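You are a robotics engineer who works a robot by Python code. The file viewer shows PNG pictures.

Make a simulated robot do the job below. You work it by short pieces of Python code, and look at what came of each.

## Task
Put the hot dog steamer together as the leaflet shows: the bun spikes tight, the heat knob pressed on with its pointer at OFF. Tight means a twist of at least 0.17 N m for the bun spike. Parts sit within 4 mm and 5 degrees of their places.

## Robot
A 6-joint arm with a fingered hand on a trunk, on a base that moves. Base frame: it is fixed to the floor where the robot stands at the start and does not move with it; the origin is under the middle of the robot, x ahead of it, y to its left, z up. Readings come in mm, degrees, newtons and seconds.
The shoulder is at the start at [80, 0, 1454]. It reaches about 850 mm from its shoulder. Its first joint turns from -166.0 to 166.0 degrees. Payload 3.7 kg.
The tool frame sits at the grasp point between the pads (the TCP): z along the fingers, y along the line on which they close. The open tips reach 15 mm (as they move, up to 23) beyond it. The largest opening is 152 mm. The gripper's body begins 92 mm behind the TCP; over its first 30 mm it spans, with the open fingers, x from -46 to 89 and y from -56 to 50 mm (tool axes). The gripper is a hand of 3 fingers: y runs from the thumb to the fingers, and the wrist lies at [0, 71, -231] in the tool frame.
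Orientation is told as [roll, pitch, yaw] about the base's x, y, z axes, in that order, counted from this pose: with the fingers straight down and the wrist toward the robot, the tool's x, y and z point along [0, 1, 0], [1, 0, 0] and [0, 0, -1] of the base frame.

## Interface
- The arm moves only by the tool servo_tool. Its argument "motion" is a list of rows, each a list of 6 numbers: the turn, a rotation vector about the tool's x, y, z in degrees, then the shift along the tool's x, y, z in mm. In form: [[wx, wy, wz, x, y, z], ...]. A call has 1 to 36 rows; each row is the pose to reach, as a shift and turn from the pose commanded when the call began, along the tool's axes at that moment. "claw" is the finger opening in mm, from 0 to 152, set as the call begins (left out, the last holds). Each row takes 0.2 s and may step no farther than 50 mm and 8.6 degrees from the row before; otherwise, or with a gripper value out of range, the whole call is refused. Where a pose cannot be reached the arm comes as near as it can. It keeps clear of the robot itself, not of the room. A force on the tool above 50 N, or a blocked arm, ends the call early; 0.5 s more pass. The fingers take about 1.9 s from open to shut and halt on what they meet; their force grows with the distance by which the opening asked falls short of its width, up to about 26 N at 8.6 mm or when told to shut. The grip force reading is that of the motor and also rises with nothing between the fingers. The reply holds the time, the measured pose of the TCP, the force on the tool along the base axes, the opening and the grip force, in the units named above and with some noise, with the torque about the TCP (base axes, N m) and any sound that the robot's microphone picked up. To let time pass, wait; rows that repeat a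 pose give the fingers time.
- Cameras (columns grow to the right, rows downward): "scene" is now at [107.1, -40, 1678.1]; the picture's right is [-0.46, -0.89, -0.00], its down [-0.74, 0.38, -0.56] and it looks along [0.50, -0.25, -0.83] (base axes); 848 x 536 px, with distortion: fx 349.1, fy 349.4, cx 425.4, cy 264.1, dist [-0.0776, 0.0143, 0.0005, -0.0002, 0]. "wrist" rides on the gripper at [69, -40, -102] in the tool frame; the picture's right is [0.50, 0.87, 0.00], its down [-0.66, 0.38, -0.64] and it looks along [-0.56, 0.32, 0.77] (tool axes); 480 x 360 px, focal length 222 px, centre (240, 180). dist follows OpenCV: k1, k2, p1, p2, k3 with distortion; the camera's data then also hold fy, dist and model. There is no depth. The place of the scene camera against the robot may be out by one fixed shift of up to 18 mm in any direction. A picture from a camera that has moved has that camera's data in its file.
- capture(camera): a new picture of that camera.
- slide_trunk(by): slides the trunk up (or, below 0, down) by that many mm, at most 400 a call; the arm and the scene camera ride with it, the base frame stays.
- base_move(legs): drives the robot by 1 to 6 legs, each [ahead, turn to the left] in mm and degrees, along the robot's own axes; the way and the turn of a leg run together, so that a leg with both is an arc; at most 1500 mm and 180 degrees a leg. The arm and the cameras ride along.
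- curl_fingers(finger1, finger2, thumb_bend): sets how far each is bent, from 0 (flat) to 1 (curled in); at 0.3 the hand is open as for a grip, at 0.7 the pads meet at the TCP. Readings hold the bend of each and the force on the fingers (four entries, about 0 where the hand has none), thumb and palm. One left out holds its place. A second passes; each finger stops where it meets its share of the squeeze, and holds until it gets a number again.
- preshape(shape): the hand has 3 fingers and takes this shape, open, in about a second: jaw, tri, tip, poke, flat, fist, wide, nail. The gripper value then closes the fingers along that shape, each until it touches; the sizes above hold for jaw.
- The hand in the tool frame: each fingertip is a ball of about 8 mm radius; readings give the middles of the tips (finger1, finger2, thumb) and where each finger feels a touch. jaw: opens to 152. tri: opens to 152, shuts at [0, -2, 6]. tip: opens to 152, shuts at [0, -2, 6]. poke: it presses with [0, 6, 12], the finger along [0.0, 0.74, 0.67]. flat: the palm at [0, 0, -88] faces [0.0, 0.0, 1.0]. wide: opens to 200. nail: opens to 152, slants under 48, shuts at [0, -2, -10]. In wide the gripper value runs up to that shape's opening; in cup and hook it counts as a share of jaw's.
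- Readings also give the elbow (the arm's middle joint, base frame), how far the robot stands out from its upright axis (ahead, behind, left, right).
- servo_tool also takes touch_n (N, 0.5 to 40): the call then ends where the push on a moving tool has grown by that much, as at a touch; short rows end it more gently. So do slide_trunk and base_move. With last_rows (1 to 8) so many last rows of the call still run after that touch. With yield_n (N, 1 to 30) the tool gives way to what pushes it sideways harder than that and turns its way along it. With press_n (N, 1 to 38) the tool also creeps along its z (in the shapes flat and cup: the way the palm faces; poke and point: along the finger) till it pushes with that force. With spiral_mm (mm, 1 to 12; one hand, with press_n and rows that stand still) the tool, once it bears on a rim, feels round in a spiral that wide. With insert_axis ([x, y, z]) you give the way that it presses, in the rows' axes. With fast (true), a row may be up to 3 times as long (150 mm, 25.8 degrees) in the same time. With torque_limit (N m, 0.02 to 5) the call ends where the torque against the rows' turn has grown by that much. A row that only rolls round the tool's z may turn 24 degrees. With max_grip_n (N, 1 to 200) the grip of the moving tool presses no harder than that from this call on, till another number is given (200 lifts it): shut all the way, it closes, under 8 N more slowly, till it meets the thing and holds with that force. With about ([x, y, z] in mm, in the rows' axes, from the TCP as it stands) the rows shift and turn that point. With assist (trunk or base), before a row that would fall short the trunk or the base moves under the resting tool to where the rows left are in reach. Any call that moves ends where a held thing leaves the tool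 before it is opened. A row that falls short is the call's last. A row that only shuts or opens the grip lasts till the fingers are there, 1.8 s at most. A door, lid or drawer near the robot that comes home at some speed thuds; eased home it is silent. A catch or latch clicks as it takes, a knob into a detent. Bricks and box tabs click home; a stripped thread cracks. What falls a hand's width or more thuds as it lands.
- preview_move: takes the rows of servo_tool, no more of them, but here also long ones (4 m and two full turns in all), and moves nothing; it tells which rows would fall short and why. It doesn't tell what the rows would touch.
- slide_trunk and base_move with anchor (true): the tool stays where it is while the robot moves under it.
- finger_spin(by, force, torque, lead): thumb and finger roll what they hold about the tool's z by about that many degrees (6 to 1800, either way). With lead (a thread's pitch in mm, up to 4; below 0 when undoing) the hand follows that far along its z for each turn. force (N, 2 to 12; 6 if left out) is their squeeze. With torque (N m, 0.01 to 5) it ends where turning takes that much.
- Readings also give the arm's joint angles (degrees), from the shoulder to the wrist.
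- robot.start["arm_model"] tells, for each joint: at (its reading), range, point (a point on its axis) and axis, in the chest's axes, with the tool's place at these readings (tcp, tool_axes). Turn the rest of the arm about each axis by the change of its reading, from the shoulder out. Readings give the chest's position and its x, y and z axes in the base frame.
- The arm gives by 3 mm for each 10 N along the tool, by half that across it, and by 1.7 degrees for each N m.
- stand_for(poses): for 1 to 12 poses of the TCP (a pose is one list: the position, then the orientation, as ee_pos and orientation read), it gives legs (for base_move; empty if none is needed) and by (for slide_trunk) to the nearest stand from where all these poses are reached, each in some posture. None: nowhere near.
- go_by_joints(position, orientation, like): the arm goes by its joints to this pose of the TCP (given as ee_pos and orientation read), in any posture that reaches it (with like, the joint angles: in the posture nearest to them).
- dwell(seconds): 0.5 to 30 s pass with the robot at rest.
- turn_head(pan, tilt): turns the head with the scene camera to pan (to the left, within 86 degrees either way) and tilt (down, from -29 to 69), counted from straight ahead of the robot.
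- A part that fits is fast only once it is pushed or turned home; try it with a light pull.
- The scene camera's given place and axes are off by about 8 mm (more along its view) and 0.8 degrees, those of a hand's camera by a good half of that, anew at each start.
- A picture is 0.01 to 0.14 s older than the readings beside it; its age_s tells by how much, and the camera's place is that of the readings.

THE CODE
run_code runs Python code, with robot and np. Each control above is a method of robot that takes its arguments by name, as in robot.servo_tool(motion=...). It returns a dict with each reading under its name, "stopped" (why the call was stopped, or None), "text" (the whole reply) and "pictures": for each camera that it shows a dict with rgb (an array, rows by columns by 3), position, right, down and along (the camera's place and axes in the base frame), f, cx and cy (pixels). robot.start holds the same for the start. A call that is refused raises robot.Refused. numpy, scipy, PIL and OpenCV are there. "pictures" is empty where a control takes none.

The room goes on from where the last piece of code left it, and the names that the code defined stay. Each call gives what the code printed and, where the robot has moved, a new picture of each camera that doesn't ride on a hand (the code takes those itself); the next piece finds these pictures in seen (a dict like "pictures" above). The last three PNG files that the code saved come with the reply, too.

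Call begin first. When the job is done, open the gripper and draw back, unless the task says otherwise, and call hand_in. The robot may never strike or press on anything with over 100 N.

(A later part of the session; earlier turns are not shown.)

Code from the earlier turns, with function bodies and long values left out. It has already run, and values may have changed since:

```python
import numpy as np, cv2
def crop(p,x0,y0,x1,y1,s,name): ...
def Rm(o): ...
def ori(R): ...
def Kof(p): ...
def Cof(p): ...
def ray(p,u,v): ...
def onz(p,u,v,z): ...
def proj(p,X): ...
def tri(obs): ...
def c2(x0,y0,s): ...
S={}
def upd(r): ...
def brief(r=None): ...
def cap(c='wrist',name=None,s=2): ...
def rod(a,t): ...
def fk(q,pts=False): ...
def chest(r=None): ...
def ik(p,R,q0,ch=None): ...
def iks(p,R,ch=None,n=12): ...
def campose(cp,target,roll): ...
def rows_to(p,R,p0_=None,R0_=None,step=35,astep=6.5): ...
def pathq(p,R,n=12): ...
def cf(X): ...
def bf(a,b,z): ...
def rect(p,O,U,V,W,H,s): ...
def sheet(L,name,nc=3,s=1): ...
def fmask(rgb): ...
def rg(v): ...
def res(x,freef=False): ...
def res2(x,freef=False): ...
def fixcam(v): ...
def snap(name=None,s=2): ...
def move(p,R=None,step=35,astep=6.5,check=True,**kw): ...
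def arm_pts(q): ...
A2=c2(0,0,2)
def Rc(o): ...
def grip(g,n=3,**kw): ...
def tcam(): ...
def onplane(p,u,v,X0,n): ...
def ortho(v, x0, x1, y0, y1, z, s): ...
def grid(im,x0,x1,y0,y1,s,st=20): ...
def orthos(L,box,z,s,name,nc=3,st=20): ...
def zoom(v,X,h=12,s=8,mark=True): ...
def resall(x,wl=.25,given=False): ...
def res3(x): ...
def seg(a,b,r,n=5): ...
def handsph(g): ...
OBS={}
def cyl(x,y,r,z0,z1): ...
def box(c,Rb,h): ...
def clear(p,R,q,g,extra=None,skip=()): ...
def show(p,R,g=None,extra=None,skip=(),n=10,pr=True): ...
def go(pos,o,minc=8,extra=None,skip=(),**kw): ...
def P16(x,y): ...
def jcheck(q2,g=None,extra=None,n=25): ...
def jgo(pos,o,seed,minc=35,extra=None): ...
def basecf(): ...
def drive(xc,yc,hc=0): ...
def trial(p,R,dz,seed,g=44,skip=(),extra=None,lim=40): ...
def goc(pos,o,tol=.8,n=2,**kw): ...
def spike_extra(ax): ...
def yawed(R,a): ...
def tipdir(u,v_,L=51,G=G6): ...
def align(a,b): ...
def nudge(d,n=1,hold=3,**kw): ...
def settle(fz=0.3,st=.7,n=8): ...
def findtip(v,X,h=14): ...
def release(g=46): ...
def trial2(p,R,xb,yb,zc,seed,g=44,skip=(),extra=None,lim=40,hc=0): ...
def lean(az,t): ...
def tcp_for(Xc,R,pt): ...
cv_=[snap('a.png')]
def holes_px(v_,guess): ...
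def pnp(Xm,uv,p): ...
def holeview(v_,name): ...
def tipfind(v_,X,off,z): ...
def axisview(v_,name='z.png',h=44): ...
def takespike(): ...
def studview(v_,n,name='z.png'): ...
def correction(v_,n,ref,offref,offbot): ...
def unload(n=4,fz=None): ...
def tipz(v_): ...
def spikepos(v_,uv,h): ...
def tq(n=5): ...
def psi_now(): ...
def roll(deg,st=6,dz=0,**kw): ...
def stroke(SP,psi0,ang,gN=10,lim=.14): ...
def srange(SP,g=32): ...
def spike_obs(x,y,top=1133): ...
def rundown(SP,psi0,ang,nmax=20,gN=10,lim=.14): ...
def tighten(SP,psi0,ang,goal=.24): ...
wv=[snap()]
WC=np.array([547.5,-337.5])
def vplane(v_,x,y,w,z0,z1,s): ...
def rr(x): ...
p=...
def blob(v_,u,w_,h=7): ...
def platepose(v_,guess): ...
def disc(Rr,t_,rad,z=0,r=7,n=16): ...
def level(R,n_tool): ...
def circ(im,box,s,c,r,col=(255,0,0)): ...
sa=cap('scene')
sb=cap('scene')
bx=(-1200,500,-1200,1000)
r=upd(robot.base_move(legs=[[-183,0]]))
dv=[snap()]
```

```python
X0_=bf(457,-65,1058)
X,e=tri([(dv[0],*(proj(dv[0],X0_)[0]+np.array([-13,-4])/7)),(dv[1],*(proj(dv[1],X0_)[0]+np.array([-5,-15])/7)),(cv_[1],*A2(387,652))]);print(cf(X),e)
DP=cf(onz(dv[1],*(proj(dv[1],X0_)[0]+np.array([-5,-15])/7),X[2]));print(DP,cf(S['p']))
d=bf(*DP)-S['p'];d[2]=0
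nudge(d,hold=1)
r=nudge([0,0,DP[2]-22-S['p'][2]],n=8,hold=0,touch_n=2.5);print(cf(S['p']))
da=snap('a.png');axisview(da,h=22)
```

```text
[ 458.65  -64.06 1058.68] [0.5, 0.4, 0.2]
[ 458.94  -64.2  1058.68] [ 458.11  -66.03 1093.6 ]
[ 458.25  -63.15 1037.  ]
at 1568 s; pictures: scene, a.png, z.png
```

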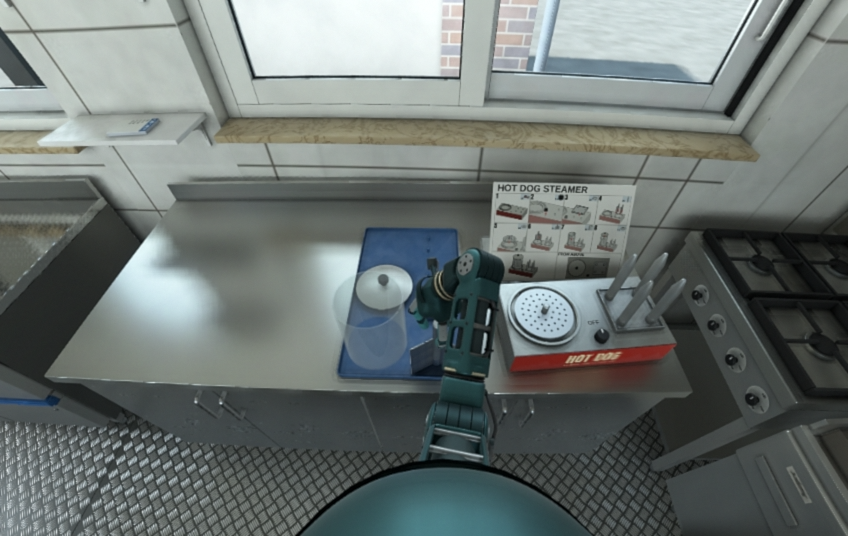

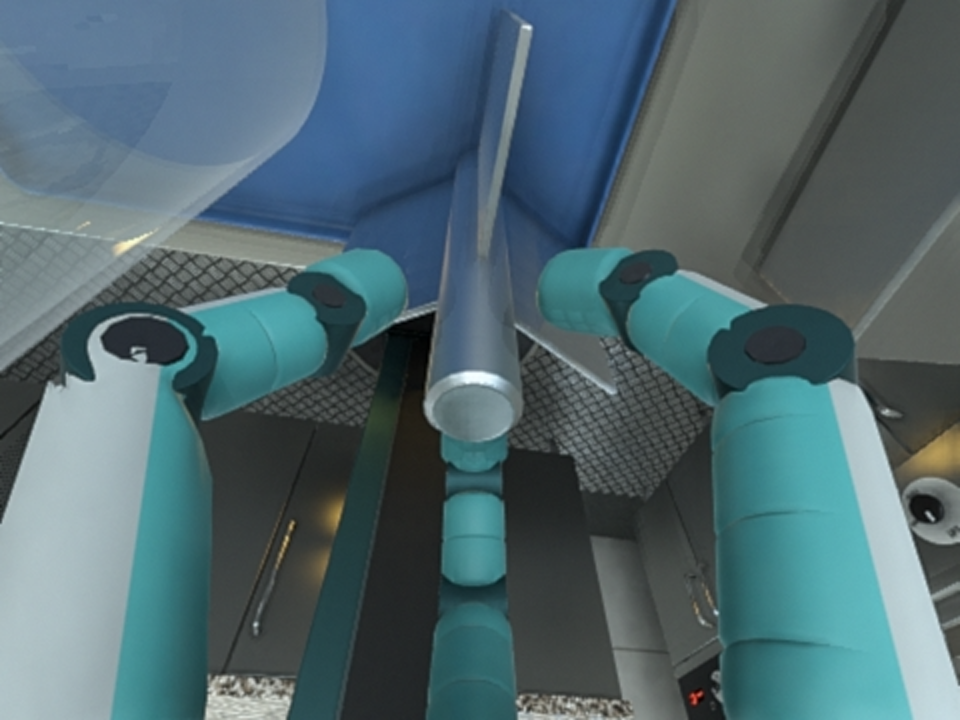

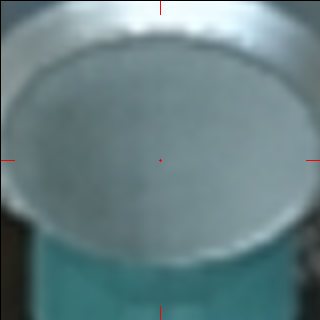

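```python
import inspect
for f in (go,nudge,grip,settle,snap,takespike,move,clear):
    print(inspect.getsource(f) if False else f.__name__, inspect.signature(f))
print(OBS.keys())
v=snap('d0'); cap('scene'); brief(S['r'])
```

```text
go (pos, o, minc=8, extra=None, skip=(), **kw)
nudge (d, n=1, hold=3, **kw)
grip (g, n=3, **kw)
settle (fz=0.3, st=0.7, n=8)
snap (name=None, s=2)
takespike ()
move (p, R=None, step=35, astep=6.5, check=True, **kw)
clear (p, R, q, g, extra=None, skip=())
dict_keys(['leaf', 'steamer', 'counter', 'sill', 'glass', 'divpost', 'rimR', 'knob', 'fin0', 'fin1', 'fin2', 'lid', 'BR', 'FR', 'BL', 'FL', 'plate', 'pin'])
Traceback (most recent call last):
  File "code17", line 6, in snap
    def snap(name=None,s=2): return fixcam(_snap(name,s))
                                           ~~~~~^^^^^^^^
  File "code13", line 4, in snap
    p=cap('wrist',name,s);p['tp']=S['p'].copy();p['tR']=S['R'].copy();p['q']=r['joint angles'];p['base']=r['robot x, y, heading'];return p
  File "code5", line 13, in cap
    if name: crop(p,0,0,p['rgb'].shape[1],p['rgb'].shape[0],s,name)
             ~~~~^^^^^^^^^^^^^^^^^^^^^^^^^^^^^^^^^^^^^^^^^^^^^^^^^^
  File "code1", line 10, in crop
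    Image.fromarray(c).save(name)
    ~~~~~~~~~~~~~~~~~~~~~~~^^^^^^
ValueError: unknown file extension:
at 1568 s; pictures: scene
```

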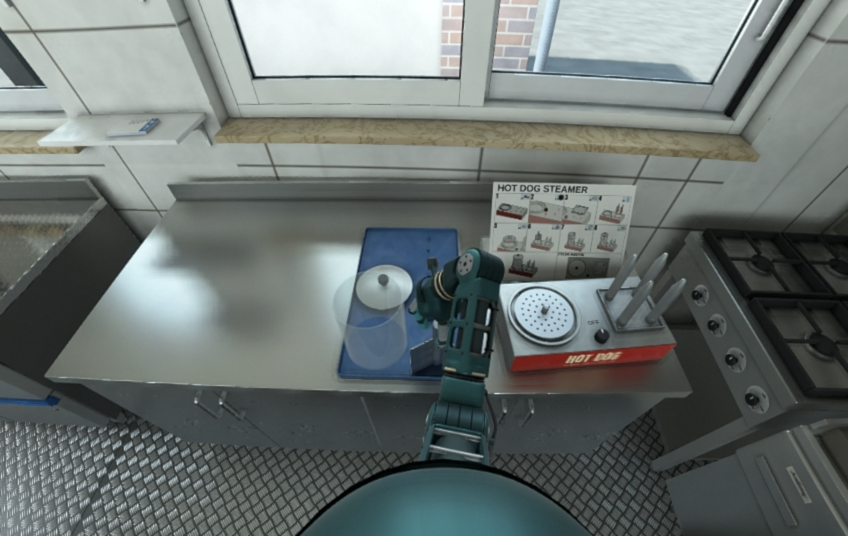

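```python
v=snap('d0.png'); brief(S['r']); print(cf(S['p'])); print(S['r']['text'])
```

```text
{'t': 1568.8, 'stopped': None, 'ee_pos': [418.4, -197.3, 1037.5], 'orientation': [-0.1, 0.2, -127.3], 'wrist_force': [-0.4, 0.1, 0.7], 'wrist_torque': [0.0, 0.0, -0.01], 'finger_gap': 41.7, 'grasp_force': 0.1, 'joint angles': [11.3, 26.1, 0.0, 90.3, 40.9, -103.9, 114.8]}
[ 458.25  -63.15 1037.5 ]
t: 1568.8
ee_pos: [418.4, -197.3, 1037.5]
orientation: [-0.1, 0.2, -127.3]
wrist_force: [-0.4, 0.1, 0.7]
mean force: [0.04, -0.19, -0.32]
wrist_torque: [0.0, 0.0, -0.01]
finger_gap: 41.7
grasp_force: 0.1
shape: tip
bend: [0.59, 0.59, 0.59]
finger forces: [0.0, 0.0, 0.0, 0.0, 0.0, 0.1]
fingertips: [[25.0, 14.2, 6.4], [-24.9, 14.8, 5.9], [-0.3, -28.9, 4.9]]
joint angles: [11.3, 26.1, 0.0, 90.3, 40.9, -103.9, 114.8]
elbow: [154.3, -139.1, 1184.3]
trunk travel left (down, up): [-835.0, 5.0]
robot x, y, heading: [-81.0, -33.3, -15.9]
stands out: [637.0, 268.0, 304.0, 304.0]
chest position: [-84.5, -33.9, 1474.6]
chest axes: [[0.9609, -0.2771, 0.0], [0.2771, 0.9609, 0.0], [0.0, 0.0, 1.0]]
head pan, tilt: [-0.1, 47.9]
at 1569 s; pictures: scene, d0.png
```

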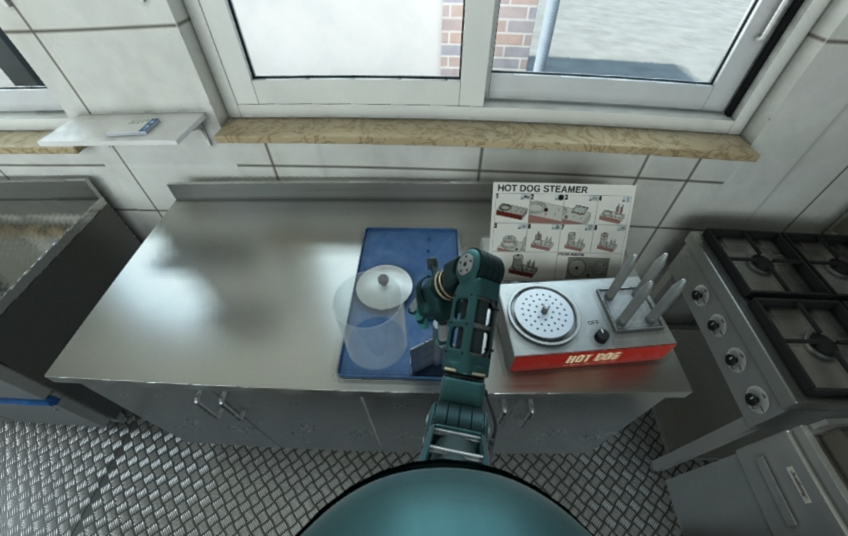

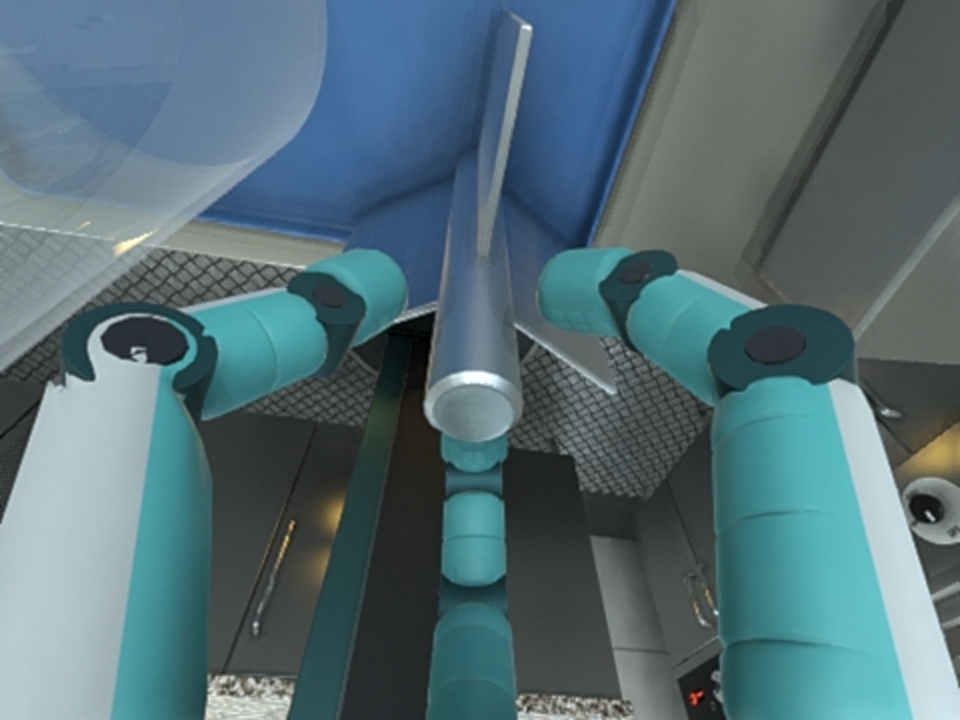

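```python
r=grip(0,n=8,max_grip_n=5); brief(r); print(r['finger forces'],r['fingertips'])
r=grip(0,n=4,max_grip_n=16); brief(r); print(r['finger forces'],r['fingertips'], r.get('mean force'))
v1=snap('d1.png')
```

```text
{'t': 1571.5, 'stopped': None, 'ee_pos': [418.0, -197.1, 1037.3], 'orientation': [-0.1, 0.2, -127.3], 'wrist_force': [0.3, 0.3, -0.4], 'wrist_torque': [-0.03, 0.03, 0.01], 'finger_gap': 19.6, 'grasp_force': 5.4, 'joint angles': [11.3, 26.0, 0.0, 90.3, 40.9, -103.9, 114.8]}
[3.2, 5.3, 0.0, 0.0, 4.4, 0.0] [[16.0, 8.8, 6.3], [-16.3, 9.5, 6.6], [0.0, -17.0, 6.0]]
{'t': 1572.4, 'stopped': None, 'ee_pos': [418.1, -197.2, 1036.9], 'orientation': [-0.1, 0.2, -127.3], 'wrist_force': [-0.4, -0.2, 0.3], 'wrist_torque': [0.04, -0.02, 0.02], 'finger_gap': 19.0, 'grasp_force': 15.7, 'joint angles': [11.3, 26.0, 0.0, 90.3, 40.9, -103.9, 114.8]}
[12.9, 15.1, 0.1, 0.1, 14.5, 0.1] [[14.5, 9.3, 5.1], [-16.3, 9.5, 6.6], [0.0, -16.3, 5.9]] [-0.39, 0.39, 0.0]
at 1573 s; pictures: scene, d1.png
```

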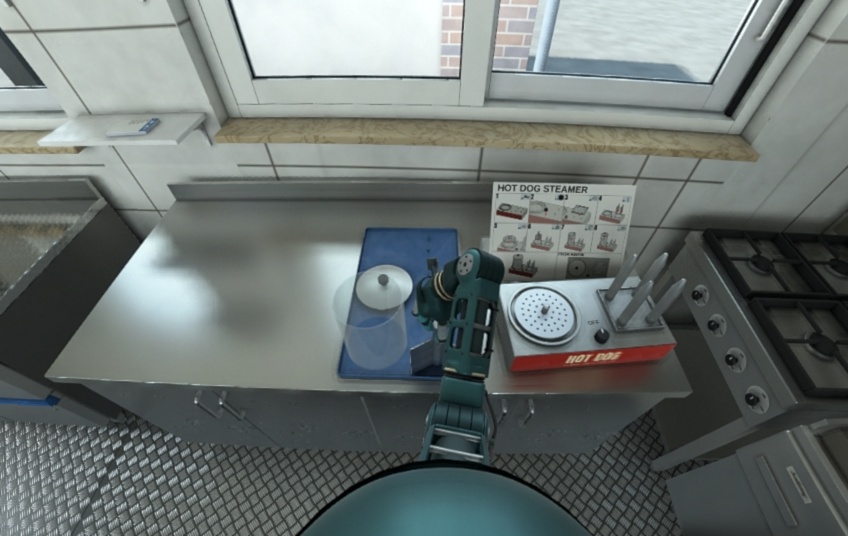

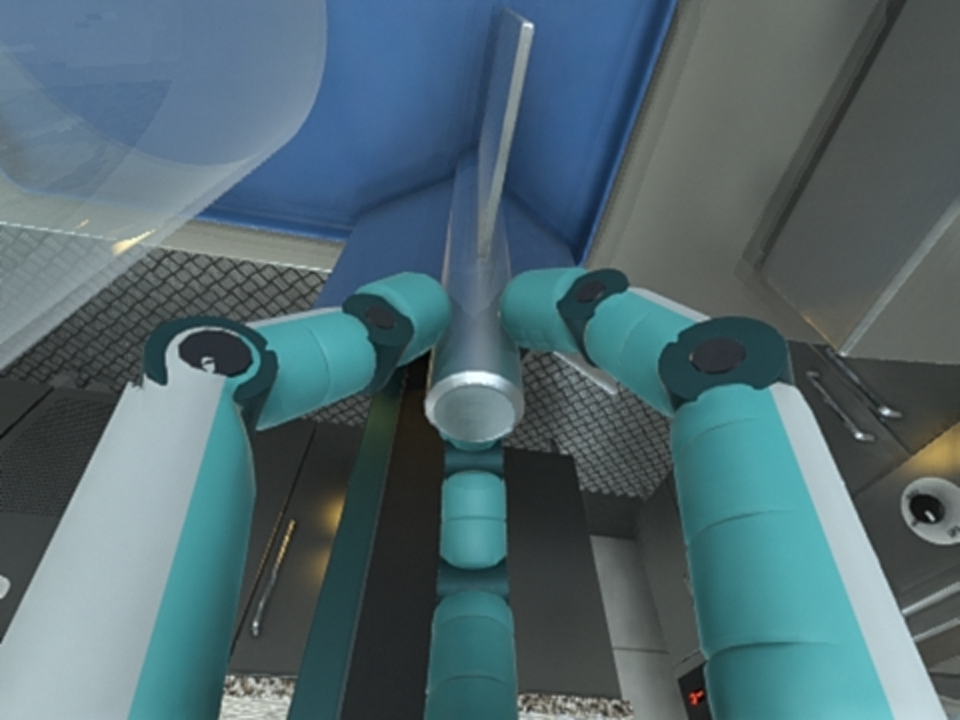

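```python
r=nudge(np.array([0,0,20.]),n=4,hold=3); brief(r); print(r.get('mean force'), r['finger forces'], r['fingertips'])
v2=snap('d2.png'); print(cf(S['p']))
print(spike_extra(np.array([0,0,1.]))[:2] if True else '')
print(type(OBS['glass']), OBS['glass'])
```

```text
{'t': 1574.4, 'stopped': None, 'ee_pos': [417.6, -197.8, 1058.2], 'orientation': [-0.1, 0.2, -127.3], 'wrist_force': [-0.4, 0.1, -2.6], 'wrist_torque': [-0.04, -0.02, 0.01], 'finger_gap': 19.0, 'grasp_force': 16.1, 'joint angles': [11.4, 27.2, 0.0, 93.0, 41.6, -106.8, 117.4]}
[0.13, 0.43, -3.07] [12.9, 14.8, 0.0, 0.0, 14.3, 0.0] [[14.5, 9.3, 5.1], [-16.3, 9.5, 6.6], [0.0, -16.3, 5.9]]
[ 457.86  -63.9  1057.9 ]
[[  0.     0.   -34.    11.  ]
 [  0.     0.   -18.22  11.  ]]
<class 'function'> <function cyl.<locals>.<lambda> at 0x7f9b92dd7920>
at 1575 s; pictures: scene, d2.png
```

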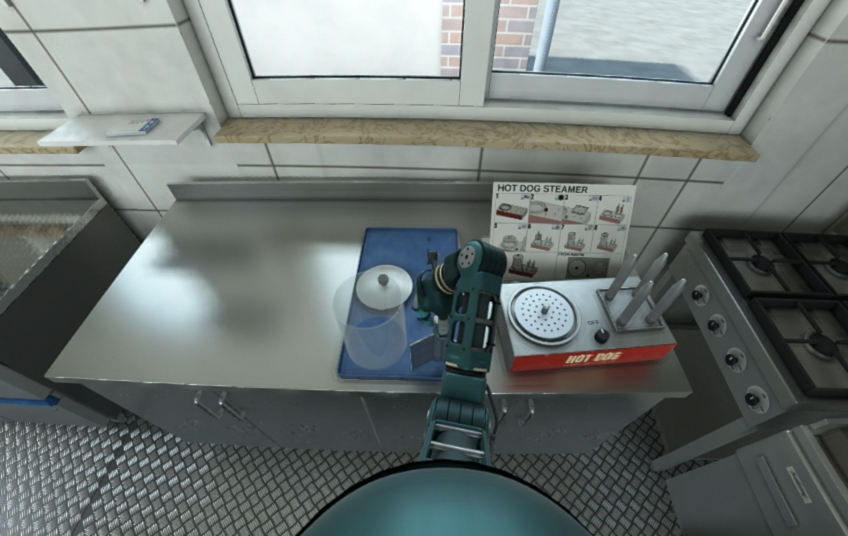

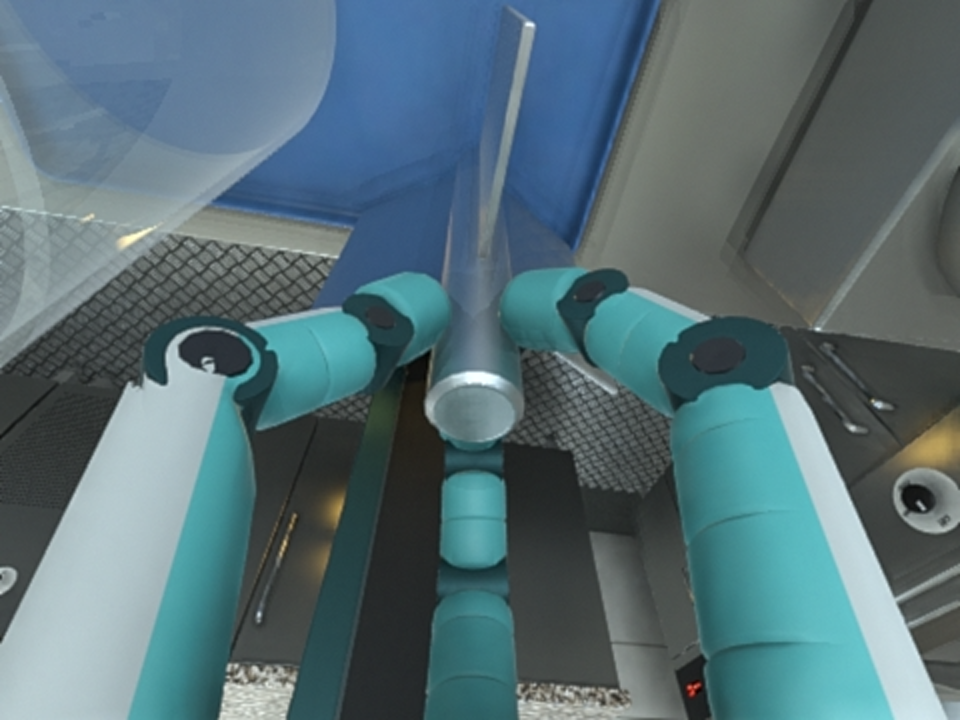

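```python
for k in ('divpost','fin0','fin1','fin2'): OBS.pop(k)
Rp=Rc((0,0,-110))
def dirb(a): 
    return bf(np.cos(np.radians(a)),np.sin(np.radians(a)),0)-bf(0,0,0)
L=[]
for z in np.linspace(20,150,8): L.append([0,0,z,12])
for a in (0.3,120,240):
    d=Rp.T@dirb(a)
    for rr in (30,48,65):
        for z in np.linspace(38,156,6): L.append([d[0]*rr,d[1]*rr,z,6])
DX=np.array(L)
print(Rp.T@dirb(0.3))
r=go((458,-64,1140),(0,0,-110),extra=DX,minc=3); brief(r)
r=go((458,-64,1205),(0,0,-110),extra=DX,minc=8); brief(r)
v3=snap('d3.png'); p=cap('scene'); crop(p,300,170,700,400,3,'s.png')
```

```text
[ 0.94 -0.35  0.  ]
err 9.5 q [12, 33, 0, 101, 45, -115, 128] dq 1 {'counter': (30, 'h141'), 'glass': (31, 'h40'), 'rimR': (21, 'h141')}
Traceback (most recent call last):
  File "code129", line 13, in <module>
    r=go((458,-64,1140),(0,0,-110),extra=DX,minc=3); brief(r)
  File "code32", line 45, in go
    if e>3 or c<minc: raise RuntimeError('refused by own check')
                      ^^^^^^^^^^^^^^^^^^^^^^^^^^^^^^^^^^^^^^^^^^
RuntimeError: refused by own check
at 1575 s; pictures: none, as the robot has not moved
```

```python
seed=S['r']['joint angles']
print(seed)
for (x,y,z,ps) in [(458,-64,1090,-110),(458,-64,1105,-110),(458,-64,1120,-110),(480,-80,1140,-110),(500,-100,1160,-110),(500,-100,1160,-130),(510,-130,1190,-130),(520,-130,1205,-130),(530,-130,1205,-140),(540,-200,1205,-160),(547,-337,1205,-195),(547,-337,1145,-195)]:
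    print((x,y,z,ps), trial((x,y,z),Rc((0,0,ps)),0,seed,g=19,extra=DX))
```

```text
[11.4, 27.3, 0.0, 92.9, 41.6, -106.8, 117.3]
(458, -64, 1090, -110) ([-7, 29, 0, 98, 35, -102, 134], 0, {'glass': (-12, 'h80')})
(458, -64, 1105, -110) ([-7, 30, 0, 99, 36, -104, 136], 0, {'glass': (-12, 'h81')})
(458, -64, 1120, -110) ([-7, 32, 0, 100, 36, -106, 137], 0, {'glass': (-12, 'h82')})
(480, -80, 1140, -110) ([-6, 37, 0, 95, 37, -107, 136], 0, {'glass': (-12, 'h83')})
(500, -100, 1160, -110) ([-4, 42, 0, 89, 38, -107, 134], 0, {'glass': (-12, 'h84')})
(500, -100, 1160, -130) ([-6, 39, 0, 95, 27, -101, 150], 0, {'glass': (-12, 'h84')})
(510, -130, 1190, -130) ([-2, 45, 0, 92, 29, -104, 149], 0, {'glass': (-12, 'h85')})
(520, -130, 1205, -130) ([-3, 48, 0, 89, 29, -104, 149], 0, {'glass': (-12, 'h86')})
(530, -130, 1205, -140) ([-4, 48, 0, 88, 22, -101, 156], 0, {'glass': (-12, 'h86')})
(540, -200, 1205, -160) ([1, 50, 0, 83, 13, -95, 166], 0, {'glass': (20, 'h122')})
(547, -337, 1205, -195) ([12, 59, 0, 62, 4, -81, 172], 45, {})
(547, -337, 1145, -195) ([13, 55, 0, 58, 6, -73, 172], 43, {'steamer': (29, 'h105')})
at 1575 s; pictures: none, as the robot has not moved
```

```python
for (x,y,z,ps) in [(458,-64,1090,-110),(458,-64,1105,-110),(458,-64,1090,-130),(480,-80,1130,-130),(500,-100,1160,-130),(500,-100,1160,-140),(510,-130,1190,-140),(520,-130,1205,-140),(530,-130,1205,-150),(540,-200,1205,-165),(547,-337,1205,-195),(547,-337,1145,-195)]:
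    print((x,y,z,ps), trial(bf(x,y,z),Rc((0,0,ps)),0,seed,g=19,extra=DX))
```

```text
(458, -64, 1090, -110) ([11, 29, 0, 97, 43, -111, 121], 0, {})
(458, -64, 1105, -110) ([11, 31, 0, 98, 44, -113, 123], 0, {})
(458, -64, 1090, -130) ([10, 26, 0, 103, 34, -103, 137], 0, {'glass': (25, 'h118')})
(480, -80, 1130, -130) ([12, 33, 0, 100, 36, -107, 138], 0, {'glass': (30, 'h119')})
(500, -100, 1160, -130) ([14, 39, 0, 95, 37, -109, 138], 0, {})
(500, -100, 1160, -140) ([13, 38, 0, 98, 32, -106, 145], 0, {})
(510, -130, 1190, -140) ([16, 43, 0, 94, 34, -109, 144], 0, {})
(520, -130, 1205, -140) ([16, 46, 0, 92, 34, -109, 145], 0, {})
(530, -130, 1205, -150) ([15, 46, 0, 92, 27, -105, 152], 0, {})
(540, -200, 1205, -165) ([21, 49, 0, 86, 22, -99, 156], 0, {})
(547, -337, 1205, -195) ([31, 56, 0, 69, 9, -86, 168], 0, {'pin': (31, 'h87')})
(547, -337, 1145, -195) ([31, 51, 0, 65, 9, -78, 167], 0, {'steamer': (17, 'h87'), 'plate': (0, 'h87'), 'pin': (-12, 'h87')})
at 1575 s; pictures: none, as the robot has not moved
```

```python
for pos,ps in [((464,-76,1100),-110),((495,-110,1160),-120),((522,-150,1205),-135),((540,-240,1205),-165),((547.3,-337.6,1200),-195)]:
    r=go(pos,(0,0,ps),extra=DX,minc=8,step=20); brief(r)
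v3=snap('d3.png'); p=cap('scene'); crop(p,400,170,700,400,3,'s.png')
```

```text
err 0.0 q [13, 32, 0, 95, 43, -112, 121] dq 1 {'counter': (26, 'h141'), 'glass': (30, 'h40'), 'rimR': (17, 'h141')}
{'t': 1575.9, 'stopped': None, 'ee_pos': [421.0, -210.8, 1099.1], 'orientation': [-0.1, 0.2, -127.3], 'wrist_force': [0.3, -0.3, -2.9], 'wrist_torque': [-0.02, 0.0, -0.01], 'finger_gap': 19.0, 'grasp_force': 15.5, 'joint angles': [12.7, 31.4, 0.0, 95.2, 43.6, -112.3, 121.1]}
err 0.0 q [16, 41, 0, 92, 42, -113, 130] dq 1 {}
{'t': 1577.2, 'stopped': None, 'ee_pos': [437.9, -253.4, 1159.7], 'orientation': [0.3, 0.1, -137.2], 'wrist_force': [-0.4, -0.2, -2.6], 'wrist_torque': [0.02, -0.01, 0.03], 'finger_gap': 18.9, 'grasp_force': 16.0, 'joint angles': [15.8, 40.3, 0.0, 92.8, 42.5, -113.3, 129.7]}
err 0.0 q [19, 48, 0, 88, 37, -110, 139] dq 1 {}
{'t': 1578.5, 'stopped': None, 'ee_pos': [453.4, -299.9, 1205.8], 'orientation': [-0.1, -0.4, -152.6], 'wrist_force': [0.1, 0.1, -3.7], 'wrist_torque': [0.01, 0.01, -0.02], 'finger_gap': 19.6, 'grasp_force': 16.3, 'joint angles': [18.4, 48.2, 0.0, 87.7, 36.8, -110.1, 139.3]}
err 0.0 q [25, 51, 0, 82, 24, -98, 152] dq 1 {}
{'t': 1580.1, 'stopped': None, 'ee_pos': [445.3, -391.0, 1204.8], 'orientation': [-0.2, 0.3, 177.5], 'wrist_force': [0.1, -1.1, -3.0], 'wrist_torque': [0.01, -0.02, -0.03], 'finger_gap': 19.6, 'grasp_force': 15.9, 'joint angles': [25.1, 50.7, 0.0, 81.4, 24.2, -97.9, 152.2]}
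err 0.0 q [31, 56, 0, 69, 9, -85, 168] dq 2 {'pin': (26, 'h87')}
{'t': 1582.4, 'stopped': None, 'ee_pos': [420.5, -484.4, 1200.5], 'orientation': [0.2, 0.3, 147.6], 'wrist_force': [0.1, 0.1, -2.4], 'wrist_torque': [0.0, -0.01, 0.01], 'finger_gap': 19.3, 'grasp_force': 16.3, 'joint angles': [30.6, 55.2, 0.0, 69.9, 9.1, -85.9, 168.3]}
at 1583 s; pictures: scene, d3.png, s.png
```

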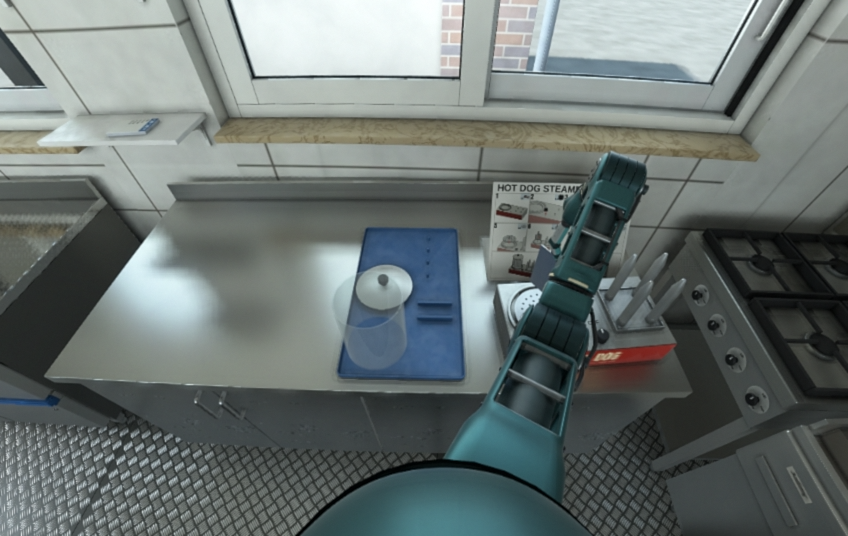

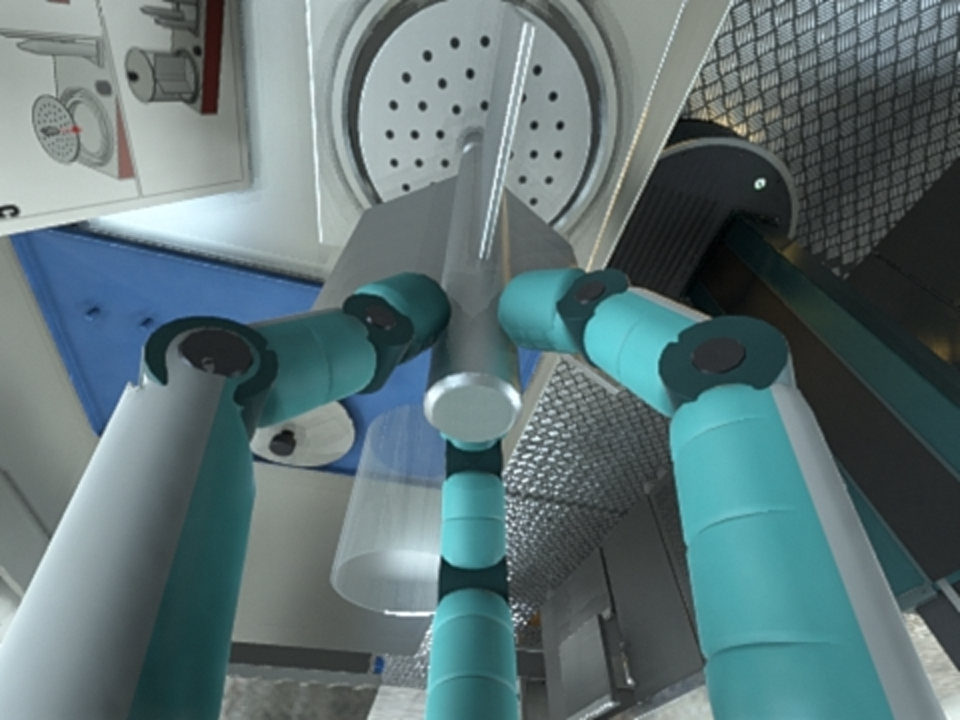

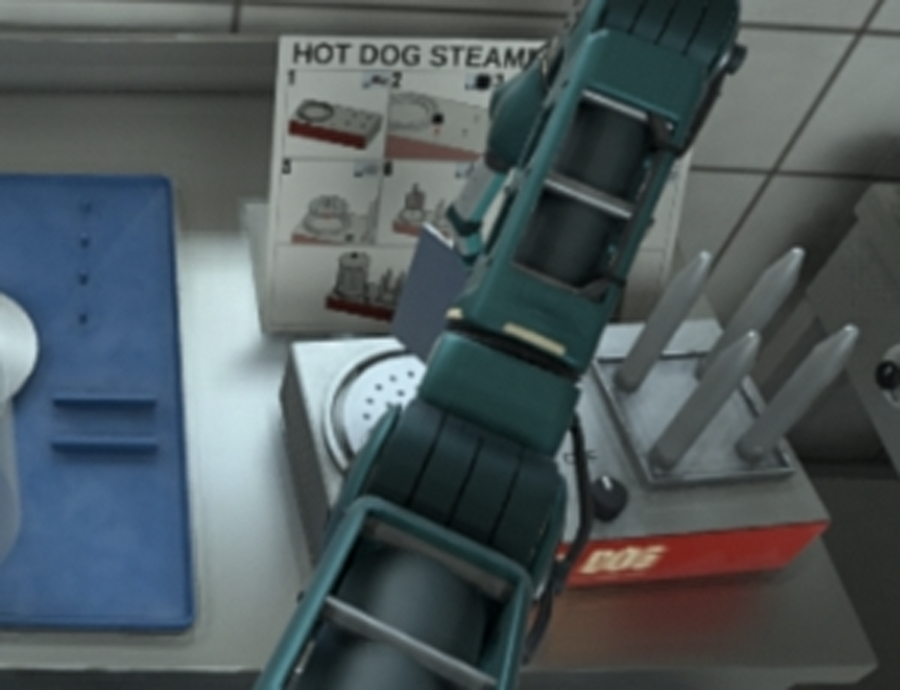

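```python
from PIL import Image, ImageDraw
def overlay(v,rings,box,s,name,pts=()):
    x0,y0,x1,y1=box
    im=Image.fromarray(v['rgb'][y0:y1,x0:x1]).resize(((x1-x0)*s,(y1-y0)*s),Image.BICUBIC)
    d=ImageDraw.Draw(im)
    for (C,rad,col,Rr) in rings:
        for a in np.linspace(0,2*np.pi,48,endpoint=False):
            X=C+ (Rr if Rr is not None else np.eye(3))@np.array([np.cos(a)*rad,np.sin(a)*rad,0])
            u=proj(v,X); uu=((u[0]+.5-x0)*s,(u[1]+.5-y0)*s)
            d.ellipse([uu[0]-1,uu[1]-1,uu[0]+1,uu[1]+1],fill=col)
    for X,col in pts:
        u=proj(v,X); uu=((u[0]+.5-x0)*s,(u[1]+.5-y0)*s)
        d.ellipse([uu[0]-2,uu[1]-2,uu[0]+2,uu[1]+2],fill=col)
    if name: im.save(name)
    return im
v=v3
print(cf(v['tp']))
overlay(v,[(bf(547.3,-337.6,982),8,(255,0,0),None),(bf(547.3,-337.6,978),74,(255,0,0),None),(bf(547.3,-337.6,978),91.5,(255,0,0),None),(v['tp']+v['tR']@np.array([0,0,162.]),12,(0,255,0),None),(v['tp']+v['tR']@np.array([0,0,-21.]),12,(0,255,0),None)],(150,0,330,230),5,'o.png')
crop(v,210,45,265,110,14,'c.png')
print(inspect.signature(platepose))
```

```text
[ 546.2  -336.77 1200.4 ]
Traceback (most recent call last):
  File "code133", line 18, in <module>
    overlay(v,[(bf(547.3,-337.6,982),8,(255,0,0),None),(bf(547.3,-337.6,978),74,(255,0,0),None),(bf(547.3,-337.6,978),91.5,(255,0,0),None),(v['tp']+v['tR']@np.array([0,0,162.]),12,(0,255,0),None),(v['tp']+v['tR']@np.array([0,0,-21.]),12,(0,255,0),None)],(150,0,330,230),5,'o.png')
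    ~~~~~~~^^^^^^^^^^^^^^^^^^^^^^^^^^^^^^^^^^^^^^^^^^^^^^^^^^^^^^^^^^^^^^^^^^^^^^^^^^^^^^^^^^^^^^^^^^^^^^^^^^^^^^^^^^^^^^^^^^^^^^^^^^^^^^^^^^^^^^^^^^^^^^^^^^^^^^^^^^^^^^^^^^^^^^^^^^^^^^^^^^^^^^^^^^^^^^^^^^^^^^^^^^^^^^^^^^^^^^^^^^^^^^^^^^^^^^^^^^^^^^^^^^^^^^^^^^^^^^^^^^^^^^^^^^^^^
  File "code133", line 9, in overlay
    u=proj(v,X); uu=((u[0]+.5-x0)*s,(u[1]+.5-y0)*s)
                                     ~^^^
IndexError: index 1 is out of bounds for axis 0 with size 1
at 1583 s; pictures: none, as the robot has not moved
```

```python
def pj(v,X): return np.asarray(proj(v,np.asarray(X,float))).reshape(-1)[:2]
def overlay(v,rings,box,s,name,pts=()):
    x0,y0,x1,y1=box
    im=Image.fromarray(v['rgb'][y0:y1,x0:x1]).resize(((x1-x0)*s,(y1-y0)*s),Image.BICUBIC)
    d=ImageDraw.Draw(im)
    for (C,rad,col,Rr) in rings:
        for a in np.linspace(0,2*np.pi,48 if rad>20 else 16,endpoint=False):
            X=C+ (Rr if Rr is not None else np.eye(3))@np.array([np.cos(a)*rad,np.sin(a)*rad,0])
            u=pj(v,X); uu=((u[0]+.5-x0)*s,(u[1]+.5-y0)*s)
            d.ellipse([uu[0]-1,uu[1]-1,uu[0]+1,uu[1]+1],fill=col)
    for X,col in pts:
        u=pj(v,X); uu=((u[0]+.5-x0)*s,(u[1]+.5-y0)*s)
        d.ellipse([uu[0]-2,uu[1]-2,uu[0]+2,uu[1]+2],fill=col)
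    if name: im.save(name)
    return im
def ovd(v,name='o.png'):
    return overlay(v,[(bf(547.3,-337.6,982),8,(255,0,0),None),(bf(547.3,-337.6,978),74,(255,0,0),None),(bf(547.3,-337.6,978),91.5,(255,0,0),None),(v['tp']+v['tR']@np.array([0,0,162.]),12,(0,255,0),None),(v['tp']+v['tR']@np.array([0,0,-21.]),12,(0,255,0),None)],(150,0,330,230),5,name)
ovd(v3)
crop(v3,210,45,265,110,14,'c.png')
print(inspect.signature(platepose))
```

```text
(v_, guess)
at 1583 s; pictures: o.png, c.png
```

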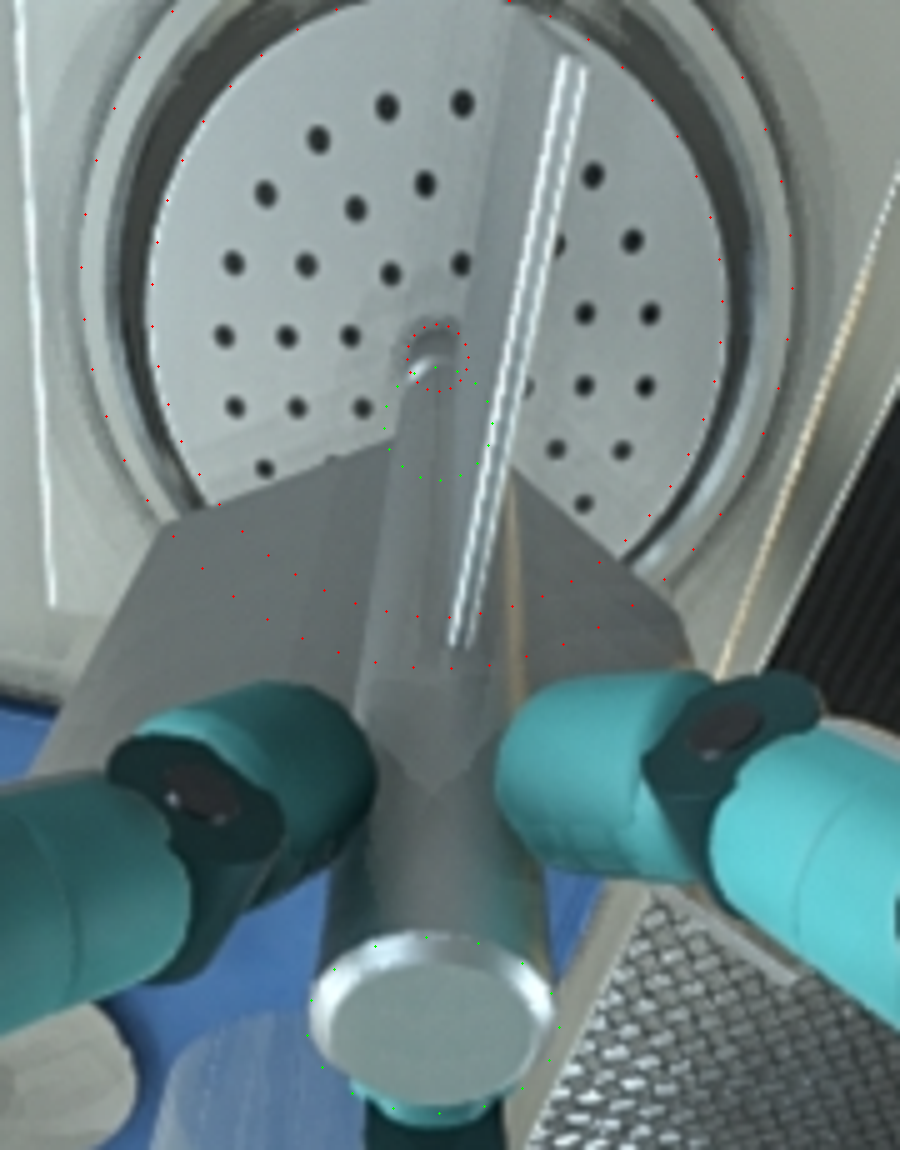

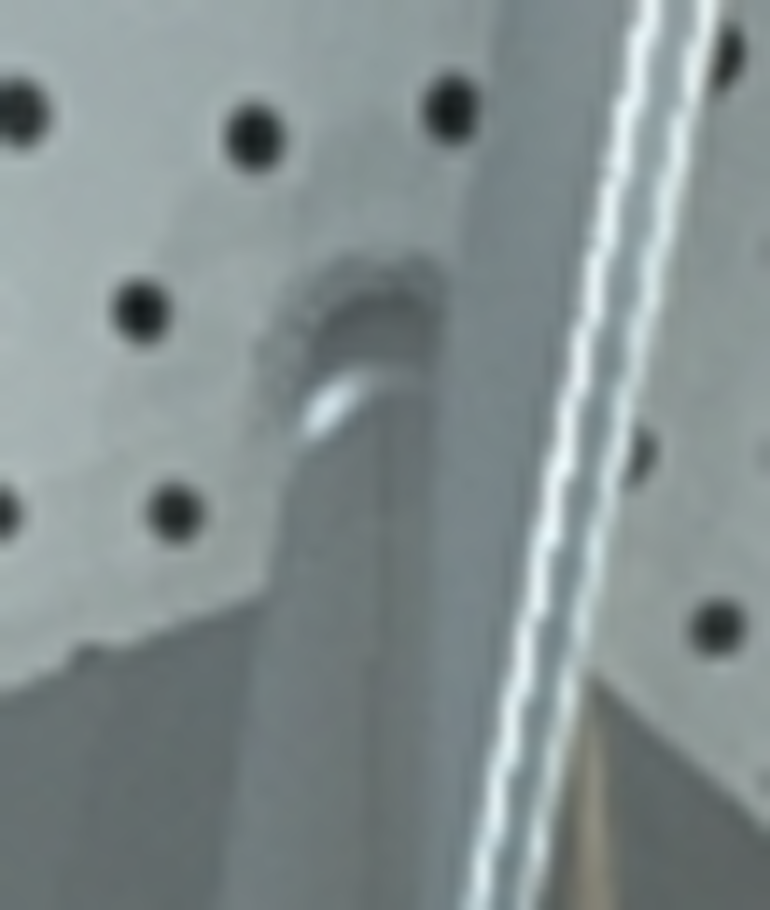

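```python
r=nudge(np.array([0,0,-20.]),n=4,hold=3,touch_n=2); print(cf(S['p']), r['stopped'], r.get('mean force'), r['wrist_torque'])
v4=snap('d4.png'); ovd(v4)
for i in range(4):
    r=nudge(np.array([0,0,-4.]),n=4,hold=3,touch_n=2); print(cf(S['p']), r['stopped'], r.get('mean force'), r['wrist_force'], r['wrist_torque'])
    if r['stopped']: break
v5=snap('d5.png'); ovd(v5,'o2.png')
```

```text
[ 546.37 -336.3  1180.3 ] None [-0.18, 0.03, -2.74] [0.01, -0.05, -0.03]
[ 546.32 -335.8  1174.6 ] None [-0.21, 0.1, -2.6] [-0.2, -0.3, -4.0] [0.0, -0.01, 0.01]
[ 545.88 -337.4  1171.7 ] None [-0.14, -0.25, -2.91] [0.1, 0.0, -2.7] [0.03, 0.0, -0.05]
[ 546.6  -337.38 1168.2 ] None [0.01, -0.01, -2.44] [-0.1, -0.2, -2.4] [0.0, -0.05, -0.01]
[ 546.55 -336.56 1164.8 ] None [0.49, -0.09, -2.78] [-0.3, -0.1, -2.7] [-0.01, 0.01, -0.03]
at 1593 s; pictures: scene, o.png, d5.png, o2.png
```

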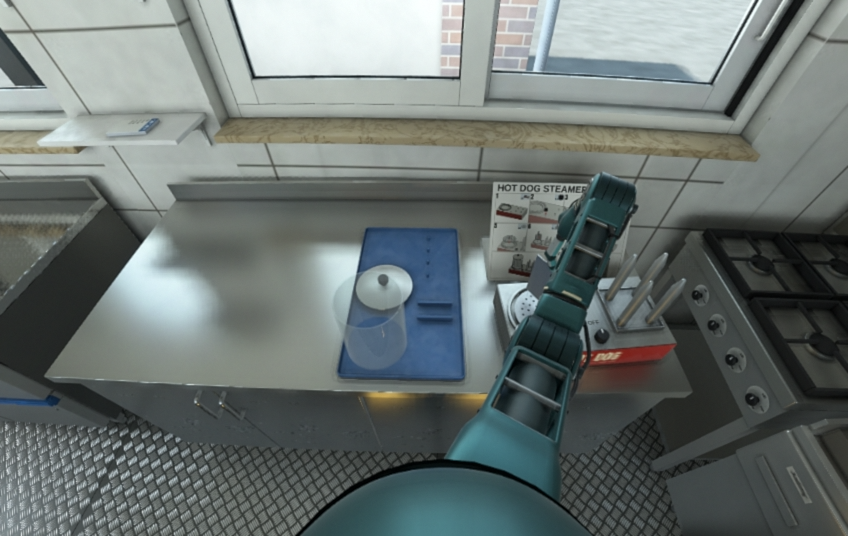

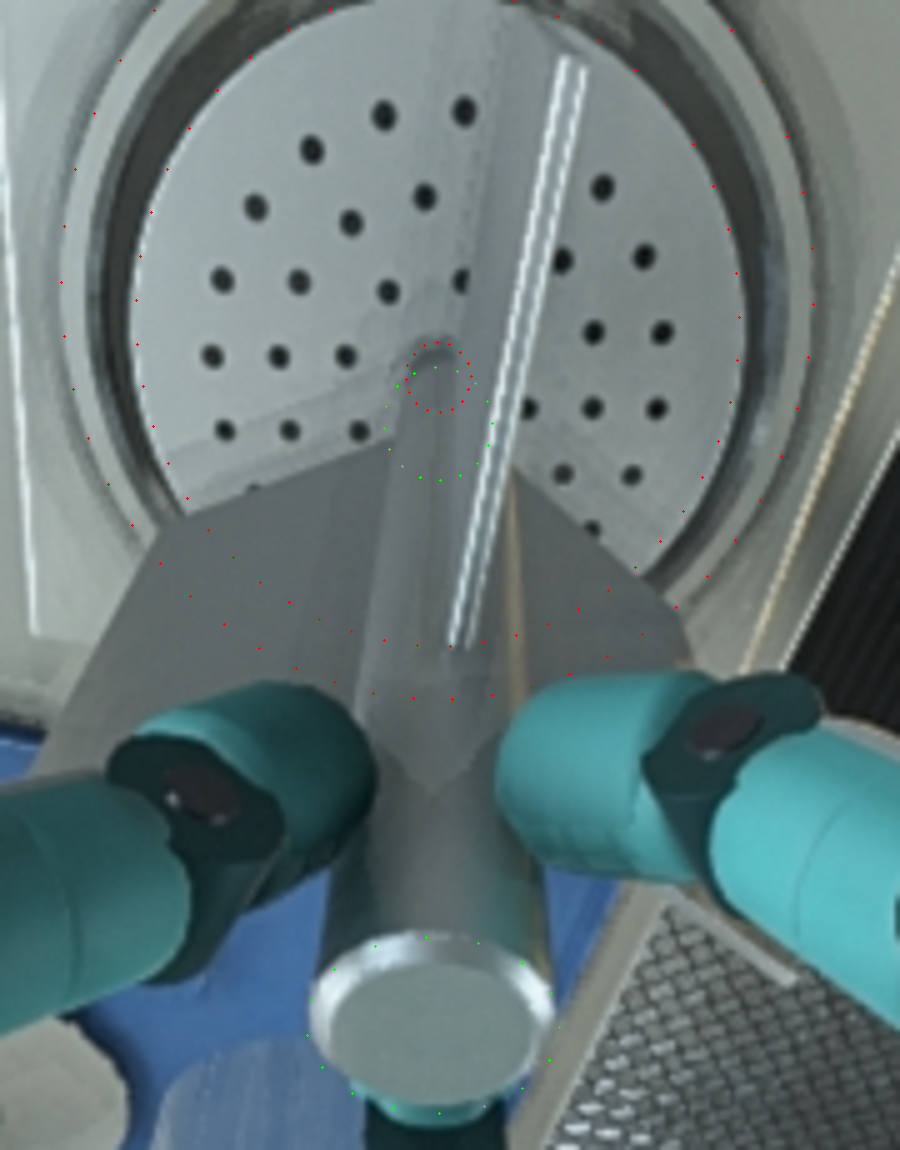

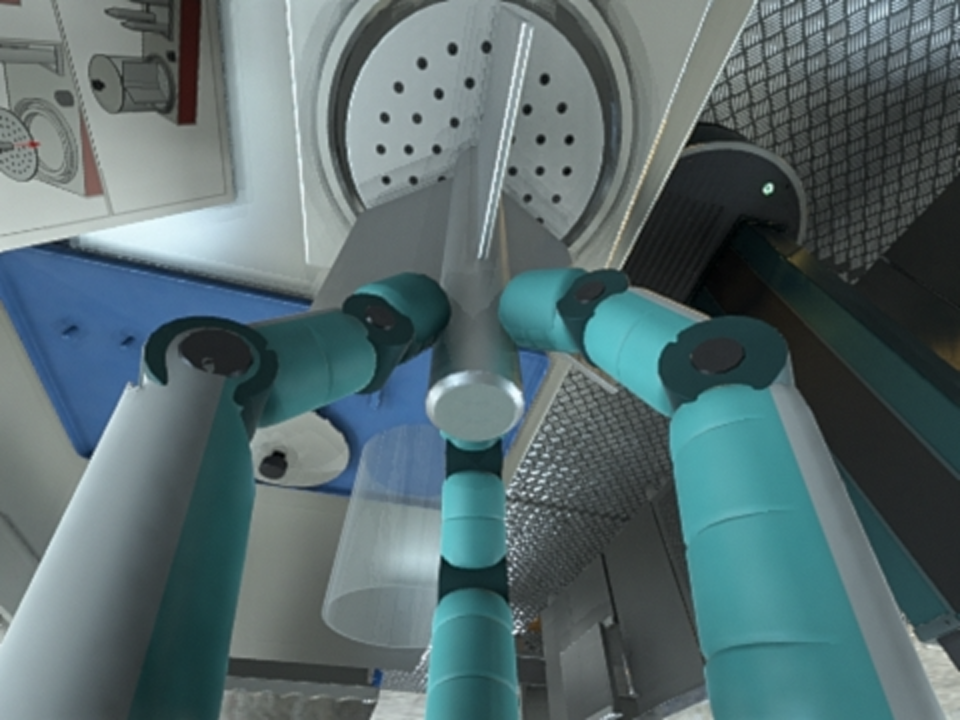

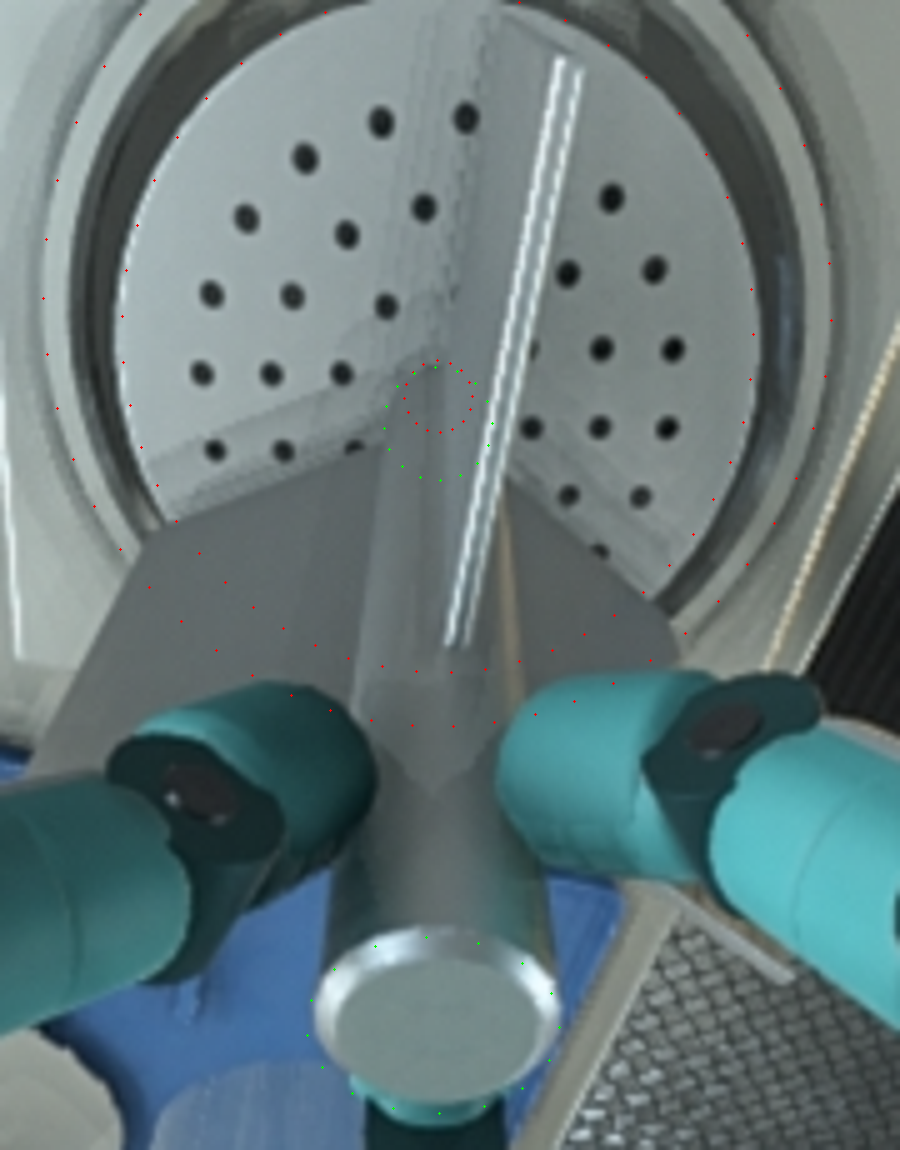

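```python
for i in range(8):
    r=nudge(np.array([0,0,-4.]),n=4,hold=3,touch_n=2); print(cf(S['p']), r['stopped'], r.get('mean force'), r['wrist_force'], r['wrist_torque'], r.get('sound'))
    if r['stopped'] or r['mean force'][2]>-1: break
v6=snap('d6.png'); ovd(v6,'o2.png')
```

```text
[ 545.31 -335.59 1160.1 ] None [0.1, -0.15, -2.97] [-0.3, -0.6, -2.2] [0.0, -0.01, -0.03] None
[ 545.34 -337.36 1155.  ] None [0.07, -0.12, -2.41] [0.3, -1.0, -3.1] [0.0, -0.01, 0.03] None
[ 545.49 -337.52 1151.5 ] None [0.27, 0.04, -2.8] [-0.2, 0.9, -3.5] [0.04, -0.05, 0.01] None
[ 544.74 -337.13 1148.  ] None [0.24, 0.2, -2.42] [0.5, -0.1, -3.4] [0.0, -0.04, 0.0] None
[ 545.8  -338.16 1144.7 ] None [0.26, -0.12, -2.66] [0.1, -0.9, -2.8] [0.03, -0.05, -0.02] None
STOPPED stopped in row 4: the force on the tool changed by as much as was asked; the commanded pose now lies on the row's line, as far along as the tool got
[ 546.34 -337.88 1143.7 ] stopped in row 4: the force on the tool changed by as much as was asked; the commanded pose now lies on the row's line, as far along as the tool got None [0.1, -1.1, -1.1] [0.04, -0.01, 0.03] None
at 1605 s; pictures: scene, d6.png, o2.png
```

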